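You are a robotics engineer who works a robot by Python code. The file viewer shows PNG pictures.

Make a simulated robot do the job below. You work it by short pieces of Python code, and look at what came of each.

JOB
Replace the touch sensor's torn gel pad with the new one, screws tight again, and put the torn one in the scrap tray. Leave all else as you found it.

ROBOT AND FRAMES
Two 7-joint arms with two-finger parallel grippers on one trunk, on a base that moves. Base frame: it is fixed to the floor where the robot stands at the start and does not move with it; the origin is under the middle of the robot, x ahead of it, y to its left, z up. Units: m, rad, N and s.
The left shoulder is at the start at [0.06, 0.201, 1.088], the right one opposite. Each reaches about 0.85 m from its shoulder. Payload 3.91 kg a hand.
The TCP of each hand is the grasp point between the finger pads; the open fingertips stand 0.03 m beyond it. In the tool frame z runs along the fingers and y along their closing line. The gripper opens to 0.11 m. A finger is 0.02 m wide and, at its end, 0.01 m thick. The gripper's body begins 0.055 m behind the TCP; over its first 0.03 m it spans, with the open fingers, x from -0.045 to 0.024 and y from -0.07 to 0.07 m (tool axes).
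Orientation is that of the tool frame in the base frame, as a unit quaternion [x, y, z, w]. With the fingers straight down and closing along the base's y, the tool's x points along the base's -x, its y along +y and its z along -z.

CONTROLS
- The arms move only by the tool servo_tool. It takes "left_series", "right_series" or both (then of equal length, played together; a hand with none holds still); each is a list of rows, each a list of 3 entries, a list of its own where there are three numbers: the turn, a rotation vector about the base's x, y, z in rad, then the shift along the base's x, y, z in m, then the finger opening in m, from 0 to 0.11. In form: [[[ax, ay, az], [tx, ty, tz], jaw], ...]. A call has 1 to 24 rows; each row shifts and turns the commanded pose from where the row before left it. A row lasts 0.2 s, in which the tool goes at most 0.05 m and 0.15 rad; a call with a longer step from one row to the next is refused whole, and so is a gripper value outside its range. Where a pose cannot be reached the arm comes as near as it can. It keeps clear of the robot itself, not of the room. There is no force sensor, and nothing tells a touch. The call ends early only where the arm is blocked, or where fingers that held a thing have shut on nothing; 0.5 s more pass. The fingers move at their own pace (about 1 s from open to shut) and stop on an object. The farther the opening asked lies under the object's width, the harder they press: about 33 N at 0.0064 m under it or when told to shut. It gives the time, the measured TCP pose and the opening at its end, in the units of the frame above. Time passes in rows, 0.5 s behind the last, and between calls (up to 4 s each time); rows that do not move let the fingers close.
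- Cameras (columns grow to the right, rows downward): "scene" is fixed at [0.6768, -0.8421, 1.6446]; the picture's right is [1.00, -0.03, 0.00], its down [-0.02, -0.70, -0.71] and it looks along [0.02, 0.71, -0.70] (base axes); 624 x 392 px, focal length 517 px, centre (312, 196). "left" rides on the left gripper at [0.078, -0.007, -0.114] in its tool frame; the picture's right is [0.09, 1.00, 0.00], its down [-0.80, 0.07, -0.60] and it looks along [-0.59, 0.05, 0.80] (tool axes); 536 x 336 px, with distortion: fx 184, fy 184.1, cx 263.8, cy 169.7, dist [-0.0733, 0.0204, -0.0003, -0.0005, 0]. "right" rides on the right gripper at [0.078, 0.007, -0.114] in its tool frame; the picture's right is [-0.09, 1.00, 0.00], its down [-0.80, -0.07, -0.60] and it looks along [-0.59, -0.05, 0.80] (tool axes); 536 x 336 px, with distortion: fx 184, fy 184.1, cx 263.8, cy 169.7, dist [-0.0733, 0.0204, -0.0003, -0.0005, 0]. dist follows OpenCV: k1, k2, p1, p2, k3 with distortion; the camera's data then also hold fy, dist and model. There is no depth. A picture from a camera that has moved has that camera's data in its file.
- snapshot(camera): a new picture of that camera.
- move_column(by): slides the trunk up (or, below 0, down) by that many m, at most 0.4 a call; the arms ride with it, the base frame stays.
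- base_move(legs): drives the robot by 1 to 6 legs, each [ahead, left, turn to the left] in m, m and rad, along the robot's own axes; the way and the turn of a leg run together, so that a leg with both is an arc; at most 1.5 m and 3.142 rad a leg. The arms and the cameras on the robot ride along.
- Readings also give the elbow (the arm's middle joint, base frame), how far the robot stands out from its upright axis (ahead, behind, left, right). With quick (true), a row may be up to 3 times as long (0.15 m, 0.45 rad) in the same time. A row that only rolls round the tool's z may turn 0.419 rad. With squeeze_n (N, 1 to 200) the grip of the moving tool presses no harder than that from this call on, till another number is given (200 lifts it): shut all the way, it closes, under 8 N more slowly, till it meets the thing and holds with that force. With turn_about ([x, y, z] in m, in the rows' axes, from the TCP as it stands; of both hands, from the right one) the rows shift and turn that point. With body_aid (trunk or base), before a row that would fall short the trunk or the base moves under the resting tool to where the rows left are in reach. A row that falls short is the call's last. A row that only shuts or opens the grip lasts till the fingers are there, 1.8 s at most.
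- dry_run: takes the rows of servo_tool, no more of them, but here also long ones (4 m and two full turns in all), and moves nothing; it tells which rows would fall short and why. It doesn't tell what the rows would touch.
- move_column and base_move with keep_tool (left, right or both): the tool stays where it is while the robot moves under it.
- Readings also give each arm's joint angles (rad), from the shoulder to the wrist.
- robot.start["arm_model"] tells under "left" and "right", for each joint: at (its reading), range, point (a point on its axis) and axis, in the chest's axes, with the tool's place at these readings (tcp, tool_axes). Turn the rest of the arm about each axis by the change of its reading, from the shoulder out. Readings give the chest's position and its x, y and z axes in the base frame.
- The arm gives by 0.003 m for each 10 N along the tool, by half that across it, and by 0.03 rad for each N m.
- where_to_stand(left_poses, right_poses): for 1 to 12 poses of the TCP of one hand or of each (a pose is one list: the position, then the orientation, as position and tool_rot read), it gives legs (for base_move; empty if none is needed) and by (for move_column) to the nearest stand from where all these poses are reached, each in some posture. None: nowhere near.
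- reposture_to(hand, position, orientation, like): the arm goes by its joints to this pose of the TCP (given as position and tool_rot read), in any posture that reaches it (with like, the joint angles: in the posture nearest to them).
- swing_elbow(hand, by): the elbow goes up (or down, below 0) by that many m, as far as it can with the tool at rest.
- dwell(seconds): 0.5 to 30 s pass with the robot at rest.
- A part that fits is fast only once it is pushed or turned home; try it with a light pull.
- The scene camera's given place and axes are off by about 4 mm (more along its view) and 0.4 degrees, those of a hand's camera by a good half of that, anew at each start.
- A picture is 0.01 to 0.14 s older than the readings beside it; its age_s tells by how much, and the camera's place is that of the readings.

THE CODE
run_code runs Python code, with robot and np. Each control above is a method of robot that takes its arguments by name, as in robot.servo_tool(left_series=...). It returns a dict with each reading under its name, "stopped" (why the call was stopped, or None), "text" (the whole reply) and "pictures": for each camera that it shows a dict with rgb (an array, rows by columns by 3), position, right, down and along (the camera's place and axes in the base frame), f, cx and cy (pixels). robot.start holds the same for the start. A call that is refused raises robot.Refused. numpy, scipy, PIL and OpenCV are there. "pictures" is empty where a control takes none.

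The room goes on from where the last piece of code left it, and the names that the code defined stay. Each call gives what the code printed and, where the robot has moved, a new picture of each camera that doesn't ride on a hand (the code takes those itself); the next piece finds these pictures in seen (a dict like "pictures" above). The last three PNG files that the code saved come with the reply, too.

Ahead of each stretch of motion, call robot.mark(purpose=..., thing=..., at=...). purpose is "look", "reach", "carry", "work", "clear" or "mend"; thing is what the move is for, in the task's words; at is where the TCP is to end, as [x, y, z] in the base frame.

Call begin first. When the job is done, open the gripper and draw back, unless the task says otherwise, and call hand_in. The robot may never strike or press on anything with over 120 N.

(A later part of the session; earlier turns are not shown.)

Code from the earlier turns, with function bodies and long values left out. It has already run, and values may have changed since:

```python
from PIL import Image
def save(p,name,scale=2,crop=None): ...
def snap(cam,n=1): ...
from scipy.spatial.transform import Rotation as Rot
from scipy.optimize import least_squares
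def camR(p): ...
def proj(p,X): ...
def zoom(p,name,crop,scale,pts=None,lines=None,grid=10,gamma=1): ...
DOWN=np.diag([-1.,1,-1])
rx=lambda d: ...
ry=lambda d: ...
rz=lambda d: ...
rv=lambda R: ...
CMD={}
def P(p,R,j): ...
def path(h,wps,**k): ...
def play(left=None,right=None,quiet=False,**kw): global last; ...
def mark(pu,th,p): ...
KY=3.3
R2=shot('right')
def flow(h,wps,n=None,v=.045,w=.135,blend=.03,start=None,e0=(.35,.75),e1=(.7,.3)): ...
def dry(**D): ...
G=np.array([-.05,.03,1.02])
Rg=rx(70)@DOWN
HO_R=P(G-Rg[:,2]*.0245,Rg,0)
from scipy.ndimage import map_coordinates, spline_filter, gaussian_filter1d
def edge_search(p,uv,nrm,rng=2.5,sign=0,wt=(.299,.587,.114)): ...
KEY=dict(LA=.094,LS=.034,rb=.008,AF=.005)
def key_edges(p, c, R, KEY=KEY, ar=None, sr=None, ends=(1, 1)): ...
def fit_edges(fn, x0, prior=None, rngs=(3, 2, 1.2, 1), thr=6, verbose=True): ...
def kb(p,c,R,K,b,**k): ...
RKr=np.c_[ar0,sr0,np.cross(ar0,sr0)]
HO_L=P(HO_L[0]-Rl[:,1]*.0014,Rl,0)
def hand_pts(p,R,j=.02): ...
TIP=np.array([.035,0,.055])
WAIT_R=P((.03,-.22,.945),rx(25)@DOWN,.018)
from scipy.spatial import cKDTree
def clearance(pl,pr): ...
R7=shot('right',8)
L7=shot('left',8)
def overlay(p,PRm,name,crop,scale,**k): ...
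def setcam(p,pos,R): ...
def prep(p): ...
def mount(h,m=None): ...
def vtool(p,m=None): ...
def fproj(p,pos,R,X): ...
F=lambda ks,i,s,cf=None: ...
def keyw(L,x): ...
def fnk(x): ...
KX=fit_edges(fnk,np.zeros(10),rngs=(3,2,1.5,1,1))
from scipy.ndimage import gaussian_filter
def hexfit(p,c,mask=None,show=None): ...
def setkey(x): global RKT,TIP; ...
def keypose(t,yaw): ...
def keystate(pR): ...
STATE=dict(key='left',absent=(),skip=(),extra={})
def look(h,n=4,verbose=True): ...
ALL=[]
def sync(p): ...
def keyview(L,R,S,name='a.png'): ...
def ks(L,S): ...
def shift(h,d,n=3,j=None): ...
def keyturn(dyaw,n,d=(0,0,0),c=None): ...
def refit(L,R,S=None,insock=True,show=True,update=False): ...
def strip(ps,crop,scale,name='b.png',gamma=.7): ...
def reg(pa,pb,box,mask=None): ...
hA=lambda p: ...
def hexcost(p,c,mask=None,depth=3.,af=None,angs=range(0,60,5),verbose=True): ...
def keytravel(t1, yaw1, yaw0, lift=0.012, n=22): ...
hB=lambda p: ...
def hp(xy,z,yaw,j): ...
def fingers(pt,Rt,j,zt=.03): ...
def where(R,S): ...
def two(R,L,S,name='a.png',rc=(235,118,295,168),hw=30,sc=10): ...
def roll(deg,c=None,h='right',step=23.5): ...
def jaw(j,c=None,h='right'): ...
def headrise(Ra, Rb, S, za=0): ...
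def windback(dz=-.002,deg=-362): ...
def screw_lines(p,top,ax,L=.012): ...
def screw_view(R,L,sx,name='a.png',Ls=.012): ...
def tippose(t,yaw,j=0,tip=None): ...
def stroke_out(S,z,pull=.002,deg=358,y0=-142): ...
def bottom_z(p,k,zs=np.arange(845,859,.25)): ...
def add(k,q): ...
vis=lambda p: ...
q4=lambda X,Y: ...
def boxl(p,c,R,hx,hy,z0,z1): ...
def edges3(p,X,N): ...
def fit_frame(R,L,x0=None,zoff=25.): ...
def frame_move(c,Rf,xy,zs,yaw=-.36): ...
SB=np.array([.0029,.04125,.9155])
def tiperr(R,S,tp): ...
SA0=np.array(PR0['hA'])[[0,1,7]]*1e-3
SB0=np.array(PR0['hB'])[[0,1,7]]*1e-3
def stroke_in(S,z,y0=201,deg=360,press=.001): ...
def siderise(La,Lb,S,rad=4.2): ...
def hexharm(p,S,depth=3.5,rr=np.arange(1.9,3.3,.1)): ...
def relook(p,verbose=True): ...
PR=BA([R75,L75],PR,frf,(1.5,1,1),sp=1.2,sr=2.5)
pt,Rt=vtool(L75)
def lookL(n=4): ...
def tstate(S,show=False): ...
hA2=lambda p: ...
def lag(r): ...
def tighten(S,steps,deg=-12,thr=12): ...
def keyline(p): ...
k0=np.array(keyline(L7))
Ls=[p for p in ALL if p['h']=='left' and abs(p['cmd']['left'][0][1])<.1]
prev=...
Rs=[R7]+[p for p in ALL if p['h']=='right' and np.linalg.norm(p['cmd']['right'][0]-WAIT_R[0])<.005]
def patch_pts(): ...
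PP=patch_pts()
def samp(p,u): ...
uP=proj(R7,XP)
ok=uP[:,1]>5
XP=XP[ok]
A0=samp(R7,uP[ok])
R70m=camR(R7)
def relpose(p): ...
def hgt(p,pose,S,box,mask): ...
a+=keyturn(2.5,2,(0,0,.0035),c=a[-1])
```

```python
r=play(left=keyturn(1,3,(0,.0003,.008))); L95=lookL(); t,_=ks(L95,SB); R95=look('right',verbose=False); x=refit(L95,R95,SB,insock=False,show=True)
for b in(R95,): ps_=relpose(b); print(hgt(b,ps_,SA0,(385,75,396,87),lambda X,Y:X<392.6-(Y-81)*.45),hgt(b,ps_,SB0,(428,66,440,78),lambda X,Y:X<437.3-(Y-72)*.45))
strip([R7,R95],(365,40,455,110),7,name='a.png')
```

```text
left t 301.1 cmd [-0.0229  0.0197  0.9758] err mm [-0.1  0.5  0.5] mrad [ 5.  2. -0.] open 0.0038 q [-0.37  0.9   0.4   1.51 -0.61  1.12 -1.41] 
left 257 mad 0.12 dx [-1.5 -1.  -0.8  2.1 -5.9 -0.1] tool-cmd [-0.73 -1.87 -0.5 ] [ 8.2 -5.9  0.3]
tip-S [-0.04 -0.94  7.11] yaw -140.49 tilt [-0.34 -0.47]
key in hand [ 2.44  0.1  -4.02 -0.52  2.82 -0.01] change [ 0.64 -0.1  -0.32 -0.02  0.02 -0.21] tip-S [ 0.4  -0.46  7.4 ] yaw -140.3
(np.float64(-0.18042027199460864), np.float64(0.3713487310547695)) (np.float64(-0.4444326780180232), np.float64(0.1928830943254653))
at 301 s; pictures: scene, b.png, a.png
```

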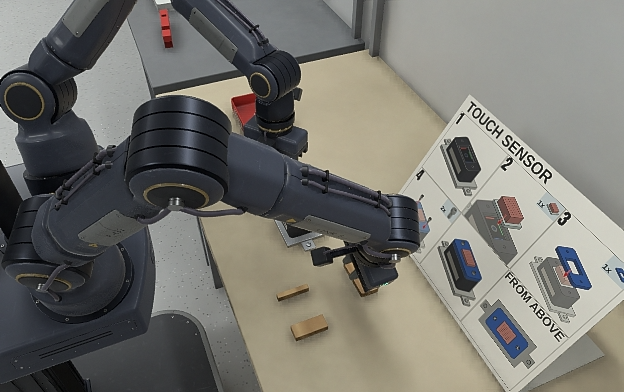

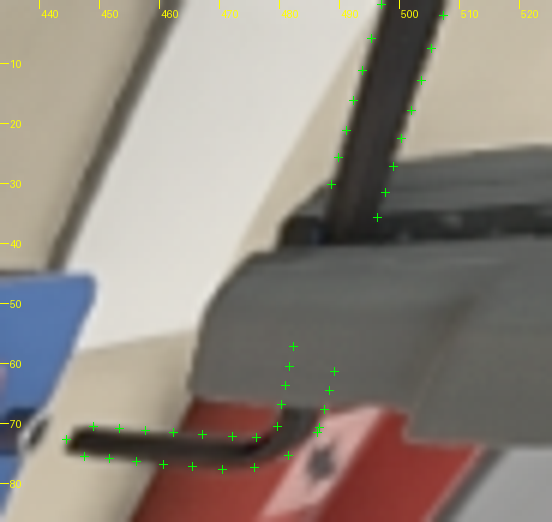

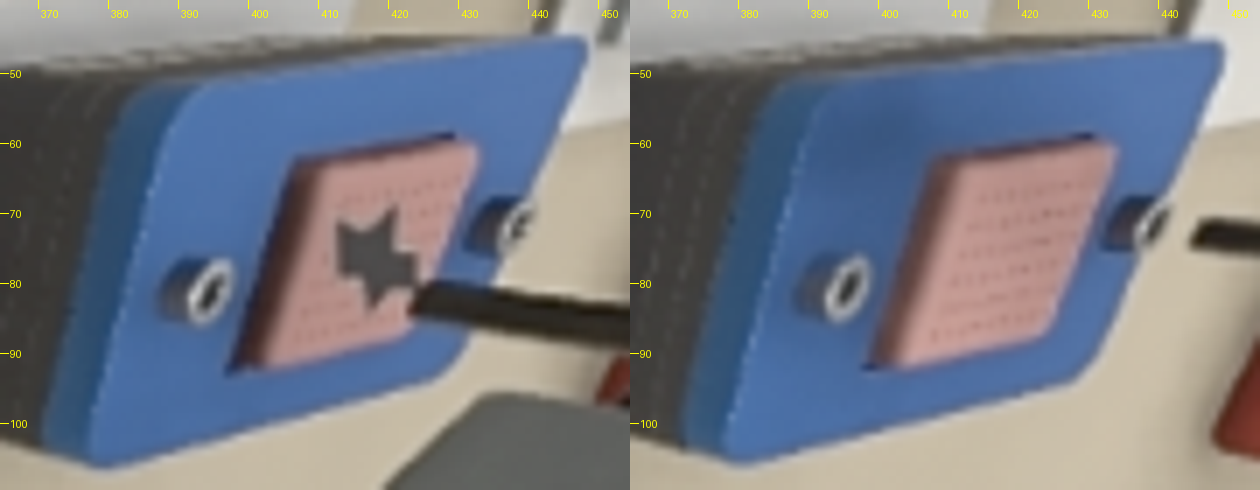

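```python
KX[:6]=[2.1,.1,-3.9,-.5,2.8,.05]; setkey(KX); sync(L95); sync(R95)
Rh=rx(-50)@DOWN@RKT.T; sdir=rx(-50)@[0,0,-1.]; corner=G+[-.067,0,0]
HL=P(corner+sdir*KEY['LS']-Rh@TIP,Rh,0)
c=CMD['left']
pl=flow('left',[P(c[0]+[-.004,.004,.022],rz(12)@c[1],0),HL],w=.145,blend=.015)
pr=flow('right',[P((.01,-.17,1.0),rx(38)@DOWN,.022),P(HO_R[0]-Rg[:,2]*.028,Rg,.022)],n=len(pl)-4)
pr=[CMD['right']]*(len(pl)+1-len(pr))+pr; pl+=[pl[-1]]
cl=clearance(pl,pr); print(len(pl),cl); assert cl[0].min()>.02
assert dry(left=pl,right=pr)['text'].startswith('every row')
mark('carry','hex key',HL[0])
r=play(left=pl,right=pr)
R96=look('right');L96=look('left'); x=refit(L96,R96,None,insock=False,show=False)
t,Rw=keyw(L96,np.r_[x,0,0]); pt,Rt=vtool(R96); cw=t-Rw[:,1]*KEY['LS']; print('corner in right tool',(cw-pt)@Rt,(Rt.T@Rw).T[:2])
zoom(R96,'a.png',(170,30,340,190),6,gamma=.7,pts=key_edges(R96,cw,Rw,KEY)[0][::6])
```

```text
21 [[0.111 0.116 0.125 0.134 0.144 0.152 0.157 0.162 0.16  0.148 0.135 0.12  0.104 0.088 0.072 0.058 0.045 0.034 0.021 0.015 0.014]
 [0.95  0.959 0.965 0.968 0.969 0.971 0.972 0.973 0.975 0.977 0.978 0.98  0.982 0.985 0.987 0.989 0.992 0.995 0.997 0.998 0.998]
 [0.904 0.904 0.904 0.904 0.904 0.909 0.918 0.931 0.943 0.953 0.96  0.964 0.968 0.972 0.976 0.98  0.985 0.988 0.987 0.986 0.986]]
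Traceback (most recent call last):
  File "code115", line 9, in <module>
    cl=clearance(pl,pr); print(len(pl),cl); assert cl[0].min()>.02
                                                   ^^^^^^^^^^^^^^^
AssertionError
at 301 s; pictures: none, as the robot has not moved
```

```python
pr=[CMD['right']]*2+pr; pl+=[pl[-1]]*2
kd=[cKDTree(hand_pts(*b)).query(a[0]+np.array([[x_,0,.02] for x_ in np.linspace(-.056,.037,12)])@a[1].T)[0].min() for a,b in zip(pl,pr)]; print(np.round(kd,3))
assert min(kd)>.018 and dry(left=pl,right=pr)['text'].startswith('every row')
mark('carry','hex key',HL[0])
r=play(left=pl,right=pr)
R96=look('right');L96=look('left'); x=refit(L96,R96,None,insock=False,show=False)
t,Rw=keyw(L96,np.r_[x,0,0]); pt,Rt=vtool(R96); cw=t-Rw[:,1]*KEY['LS']; print('corner in right tool',(cw-pt)@Rt,(Rt.T@Rw).T[:2])
zoom(R96,'a.png',(170,30,340,190),6,gamma=.7,pts=key_edges(R96,cw,Rw,KEY)[0][::6])
```

```text
[0.183 0.177 0.172 0.167 0.163 0.16  0.158 0.154 0.15  0.146 0.132 0.118 0.105 0.094 0.084 0.076 0.069 0.063 0.056 0.047 0.036 0.028 0.025]
DRY every row is in reach
left t 306.5 cmd [-0.0824  0.0453  1.0323] err mm [-0.1  0.9  0.5] mrad [ 3. -2.  7.] open 0.0038 q [ 0.05  0.5   0.46  2.1   0.66  0.44 -0.24] 
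right t 306.5 cmd [-0.05   -0.0193  1.038 ] err mm [-1.   1.3 -0.6] mrad [-3.  5.  1.] open 0.021 q [ 0.58  0.54  0.44  1.97  0.77  1.02 -0.7 ] 
right 166 mad 0.08 dx [ 0.4 -0.6  0.2  0.  -1.  -0.6] tool-cmd [-0.39  0.7   0.58] [-2.8  4.1  3. ]
left 204 mad 0.07 dx [-0.3 -0.1 -0.7 -0.   1.2  0.2] tool-cmd [ 0.59  1.35 -0.49] [3.4 0.1 6.8]
key in hand [ 2.28  0.13 -4.28 -0.7   2.71 -0.23] change [ 0.18  0.03 -0.38 -0.2  -0.09 -0.28] tip-S [-0.1163  0.0061  0.9982] yaw 0.6
corner in right tool [ 0.0659 -0.0006  0.0537] [[-1.      0.004   0.0074]
 [-0.0071 -0.8707 -0.4917]]
at 307 s; pictures: scene, a.png
```

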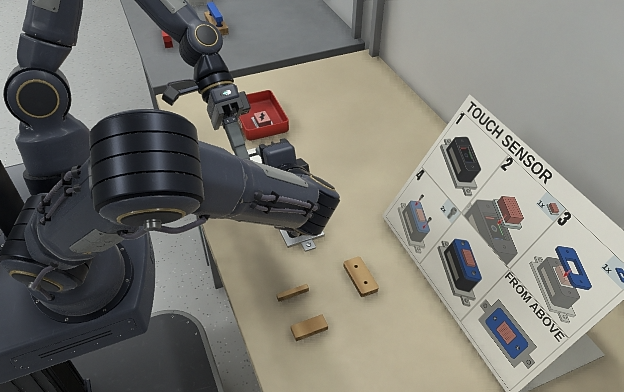

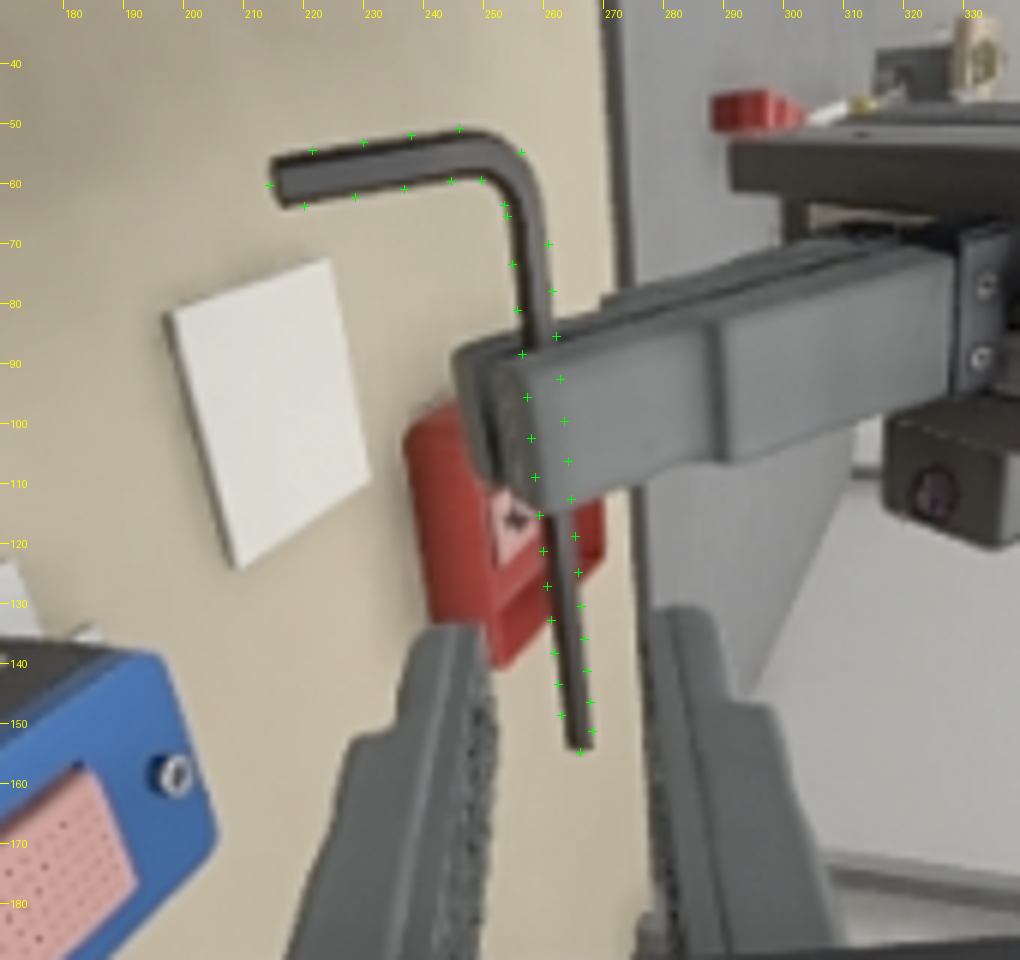

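```python
mark('reach','hex key',HO_R[0])
c=CMD['right']; a=path('right',[P(c[0]+Rt@[0,-.00035,.0294],c[1],.014)],n=4)
r=play(right=a)
R97=look('right'); pt,Rt=vtool(R97); q=(cw+Rw[:,0]*.066-pt)@Rt; print(q)
assert abs(q[1])<.003 and .021<q[2]<.028
c=CMD['right']; pre=[P(c[0]+Rt@[0,q[1],q[2]-.0243],c[1],.014)] if max(abs(q[1]),abs(q[2]-.0243))>.001 else []
r=play(right=pre+jaw(0,pre[-1] if pre else None),squeeze_n=200)
assert .003<r['right_opening']<.0055
mark('clear','hex key',HL[0]-Rh[:,2]*.05)
r=play(left=jaw(.02,h='left'))
STATE['key']='right'
R98=look('right');L98=look('left'); print(r['right_opening'])
Image.fromarray(np.hstack([np.array(zoom(R98,None,(190,45,310,190),5,gamma=.7)),np.array(zoom(L98,None,(200,45,320,190),5,gamma=.7))])).save('a.png')
```

```text
right t 307.6 cmd [-0.0501  0.0081  1.0275] err mm [-0.8 -1.   0.2] mrad [-2.  8.  3.] open 0.0138 q [ 0.54  0.58  0.45  1.99  0.8   0.93 -0.72] 
right 157 mad 0.06 dx [-0.   0.3  0.2  0.5 -0.7  0.2] tool-cmd [-0.88 -0.6   0.8 ] [-1.1  7.4  4.1]
[-0.0006  0.0002  0.0261]
right t 308.5 cmd [-0.0501  0.0099  1.0271] err mm [-0.8  0.9 -0.4] mrad [-6. -1.  4.] open 0.0041 q [ 0.53  0.59  0.46  2.    0.8   0.92 -0.73] 
left t 309.3 cmd [-0.0824  0.0453  1.0323] err mm [1.2 2.  0.3] mrad [6. 2. 7.] open 0.0199 q [ 0.05  0.5   0.46  2.1   0.66  0.44 -0.23] 
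right 145 mad 0.06 dx [ 0.1 -0.6 -0.   0.6 -0.4 -0.9] tool-cmd [-0.87  0.66  0.17] [-4.4  0.2  4.1]
left 138 mad 0.08 dx [-0.4 -0.2  0.1 -1.1  0.5  0.6] tool-cmd [0.97 1.41 0.15] [3.9 2.5 6.3]
0.0041
at 309 s; pictures: scene, a.png
```

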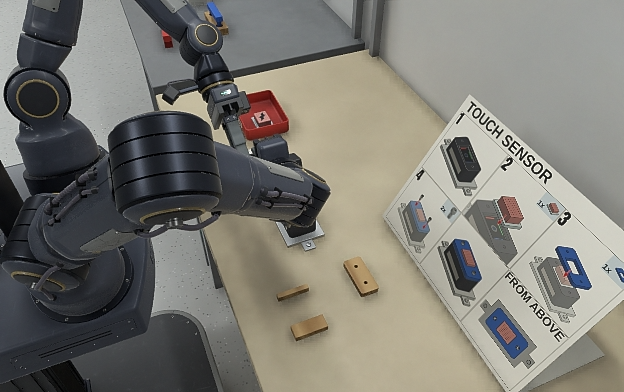

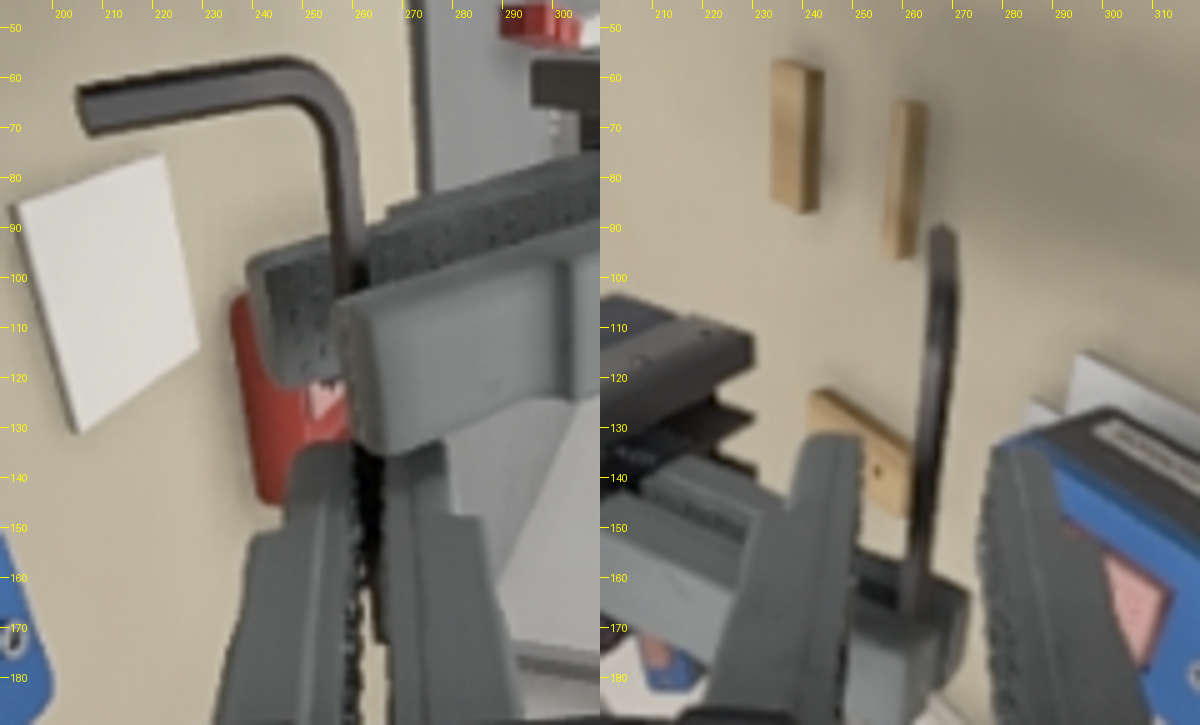

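```python
def keyfit_flat(p,c0_,yaw0,ar):
    def fn(x): return [kb(p,c0_+[x[0]*1e-3,x[1]*1e-3,0],rz(x[2]+yaw0-KY)@RKr,KEY,-.1,ar=ar)]
    x=fit_edges(fn,np.zeros(3),verbose=False,rngs=(3,3,2,1)); return c0_+[x[0]*1e-3,x[1]*1e-3,0],x[2]+yaw0
K0,Y0=keyfit_flat(R2,np.array([-.0875,-.2600,.8649]),2.8,[(.01,.09)]); print(K0,Y0)
pt,Rt=vtool(R98)
def fn(x):
    c=cw+x[:3]*1e-3; R=Rot.from_rotvec(np.radians(x[3:6])).as_matrix()@Rw
    return [kb(R98,c,R,KEY,-.17,ar=[(.008,.02)],ends=(1,1)),kb(L98,c,R,KEY,-.17,ar=[(.008,.05)],ends=(1,0))]
x=fit_edges(fn,np.zeros(6),verbose=False); cT=(cw+x[:3]*1e-3-pt)@Rt; RkT=Rt.T@Rot.from_rotvec(np.radians(x[3:6])).as_matrix()@Rw; print(x,cT,RkT.T[:2])
sync(R98); sync(L98)
Rtar=rz(Y0)@ry(-2.5)@rz(-KY)@RKr@RkT.T
def lay(dz,j=0): return P(K0+[.0015,0,dz]-Rtar@cT,Rtar,j)
c=CMD['left']
pl=flow('left',[P(c[0]-c[1][:,2]*.045,c[1],.022),P((.0,.26,1.10),DOWN,.11)],blend=.02)
pr=[CMD['right']]*2+flow('right',[lay(.06),lay(.006)],e1=(.7,.4,.15))
pl+=[pl[-1]]*(len(pr)-len(pl)); print(clearance(pl,pr))
assert np.linalg.norm(K0-[-.0875,-.26,.8649])<.004 and dry(left=pl,right=pr)['text'].startswith('every row')
mark('carry','hex key',lay(0)[0])
r=play(left=pl,right=pr)
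R99=look('right'); relook(R99); pt,Rt=vtool(R99); print('corner-target',(pt+Rt@cT-K0)*1e3,(Rt@RkT).T[:2])
overlay(R99,{k:PR[k] for k in('rest1','rest2','holder')},'a.png',(150,20,320,195),5,gamma=.7)
```

```text
[-0.0867 -0.2596  0.8649] 2.7771728554565644
[ 0.5509 -0.2498  0.283   0.0151 -0.1409 -0.3235] [0.0649 0.0004 0.0221] [[-1.      0.0003  0.0015]
 [-0.001  -0.8717 -0.49  ]]
[[0.01  0.017 0.044 0.07  0.102 0.138 0.176 0.213 0.238 0.255 0.266 0.279 0.294 0.31  0.322 0.325 0.324 0.325 0.325]
 [0.999 1.015 1.019 1.023 1.028 1.035 1.045 1.056 1.066 1.07  1.07  1.07  1.07  1.07  1.07  1.07  1.07  1.07  1.07 ]
 [0.976 0.976 0.975 0.972 0.969 0.967 0.965 0.961 0.954 0.948 0.941 0.935 0.929 0.923 0.916 0.904 0.878 0.861 0.855]]
DRY every row is in reach
left t 314.0 cmd [0.   0.26 1.1 ] err mm [ 0.  -0.8  0.5] mrad [-7. -5. -3.] open 0.11 q [-0.21  0.37  0.04  1.6  -0.37  1.28  0.37] 
right t 314.0 cmd [-0.078  -0.1942  0.8905] err mm [-0.1 -0.2 -1.7] mrad [-2.  0. -2.] open 0.0041 q [ 0.36  0.73  0.25  1.75 -0.6   1.22 -1.3 ] 
right 96 mad 0.08 dx [-0.1  0.3 -0.1  0.1  0.1  0.7] tool-cmd [-0.13  0.18 -0.99] [-1.9 -0.3 -3.3]
right 96 mad 0.08 dx [-0.1  0.3 -0.1  0.2  0.1  0.9] tool-cmd [-0.13  0.17 -0.98] [-1.8 -0.3 -3.2]
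corner-target [1.1738 0.1576 5.1371] [[-0.0453  0.999  -0.0018]
 [ 0.998   0.0453  0.0438]]
at 314 s; pictures: scene, a.png
```

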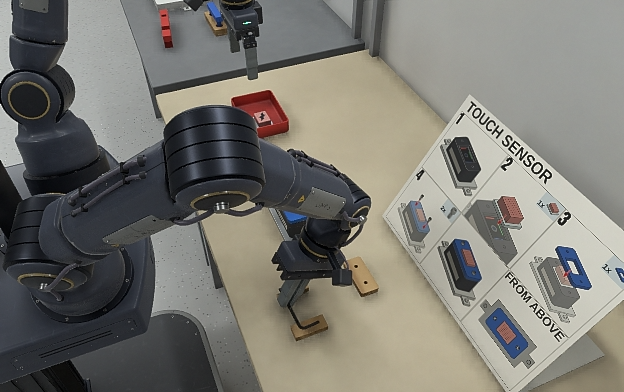

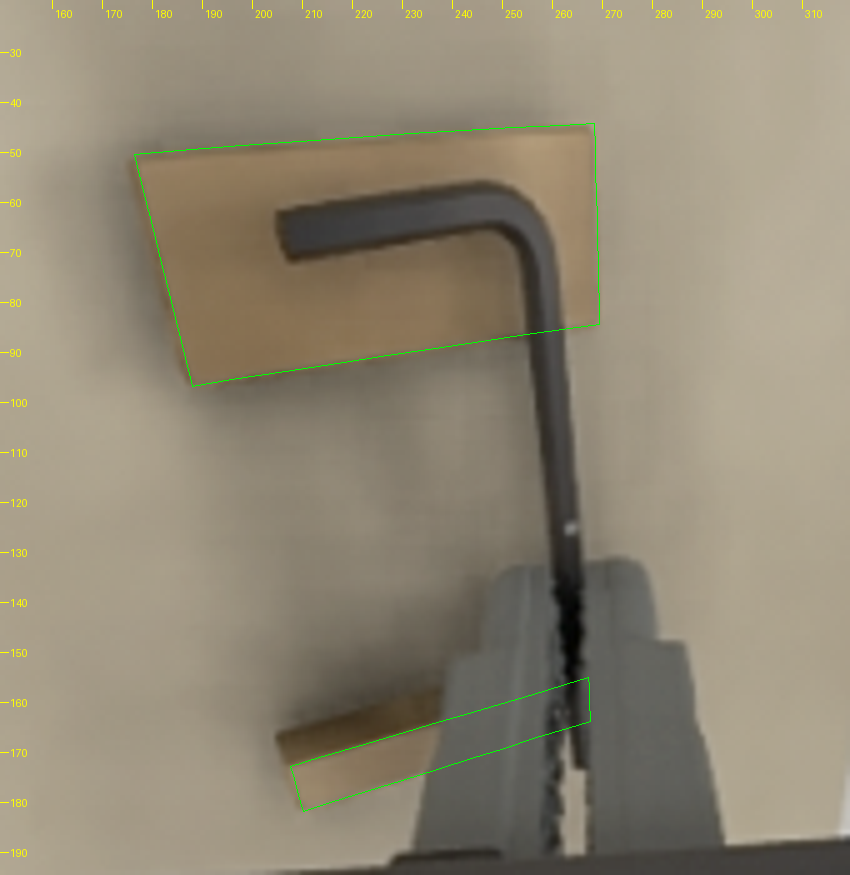

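```python
r=play(right=shift('right',[.0002,0,-.0041],n=2))
R100=look('right'); pt,Rt=vtool(R100); d=(pt+Rt@cT-K0)*1e3; print(d)
if d[2]>2.2: r=play(right=shift('right',[0,0,-(d[2]-1)*1e-3],n=1))
END_R=P((-.105,-.19,1.04),DOWN,.11)
mark('clear','hex key',END_R[0])
r=play(right=jaw(.0125))
c=CMD['right']; a=[P(c[0]-c[1][:,2]*.006,c[1],.0125),P(c[0]-c[1][:,2]*.02,c[1],.0125)]
a+=flow('right',[P(c[0]-c[1][:,2]*.06,c[1],.025),END_R],start=a[-1],e0=(.6,))
r=play(right=a); STATE['key']=None
R101=look('right');L101=look('left'); S9=snap('scene',4)
save(R101,'a.png',3,(170,60,536,200)); save(L101,'b.png',3,(0,0,400,170)); save(S9,'c.png',3,(200,70,420,360))
print(keyfit_flat(R101,K0,Y0,[(.01,.09)]))
```

```text
right t 314.7 cmd [-0.0778 -0.1942  0.8864] err mm [ 0.4 -0.7 -0.2] mrad [-2.  0. -2.] open 0.0041 q [ 0.36  0.74  0.25  1.74 -0.6   1.21 -1.3 ] 
right 94 mad 0.09 dx [-0.2 -0.2  0.8  0.  -0.2 -0.8] tool-cmd [0.31 0.24 0.51] [-1.8 -0.3 -3.3]
[1.7962 0.2312 2.5277]
right t 315.2 cmd [-0.0778 -0.1942  0.8848] err mm [-1.2  0.1  1.1] mrad [-0.  1. -3.] open 0.0041 q [ 0.36  0.74  0.25  1.74 -0.6   1.21 -1.29] 
right t 316.1 cmd [-0.0778 -0.1942  0.8848] err mm [-0.2 -0.5 -0.5] mrad [ 0.  4. -3.] open 0.0119 q [ 0.37  0.74  0.25  1.74 -0.6   1.21 -1.3 ] 
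right t 319.8 cmd [-0.105 -0.19   1.04 ] err mm [ 1.  -0.  -0.4] mrad [ 3.  4. -5.] open 0.1078 q [ 0.16  0.08  0.11  2.04 -0.42  1.04  0.18] 
right 240 mad 0.12 dx [ 0.   0.6 -0.8 -0.4  0.1  0.6] tool-cmd [ 0.31  0.04 -0.19] [ 2.8  4.8 -5.2]
left 332 mad 0.11 dx [-0.9  0.3  0.6  1.7  0.9  0.1] tool-cmd [ 0.09 -0.02  0.47] [-4.2 -2.4 -3.2]
(array([-0.0861, -0.2597,  0.8649]), np.float64(2.3339076025037215))
at 320 s; pictures: scene, a.png, b.png, c.png
```

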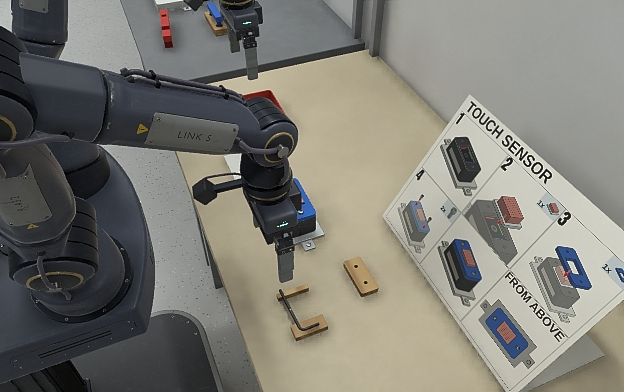

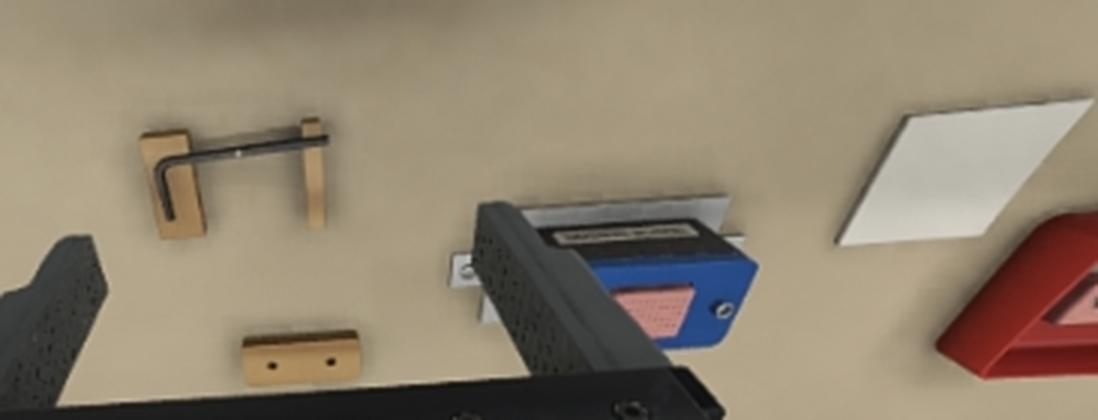

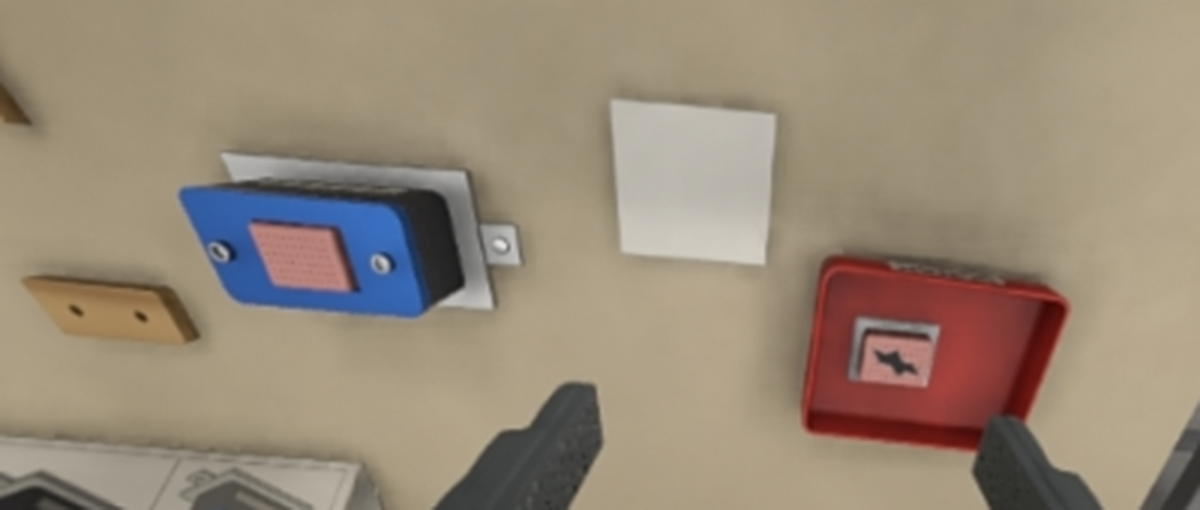

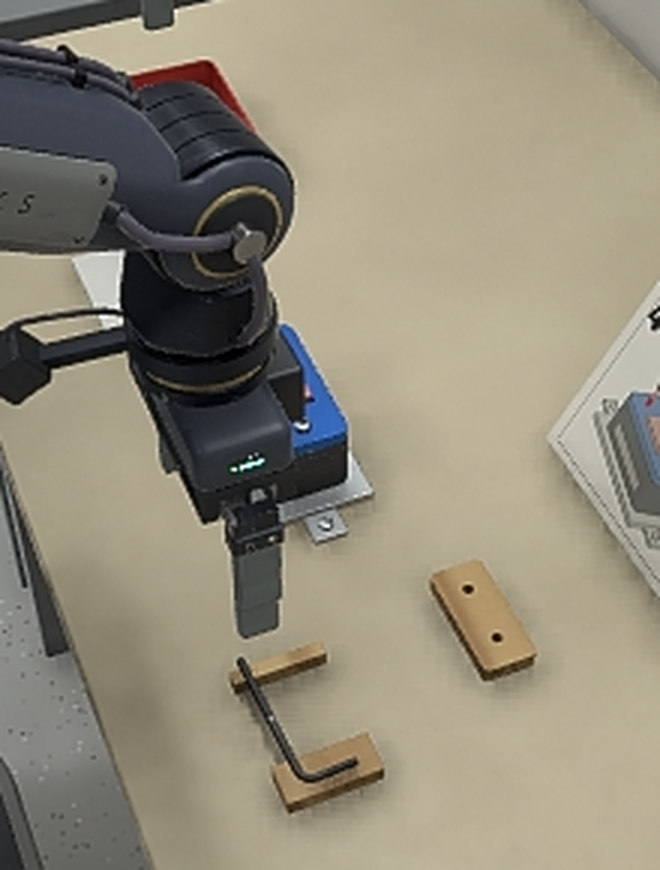

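Request:
hand_in()

```text
Handed in.
```

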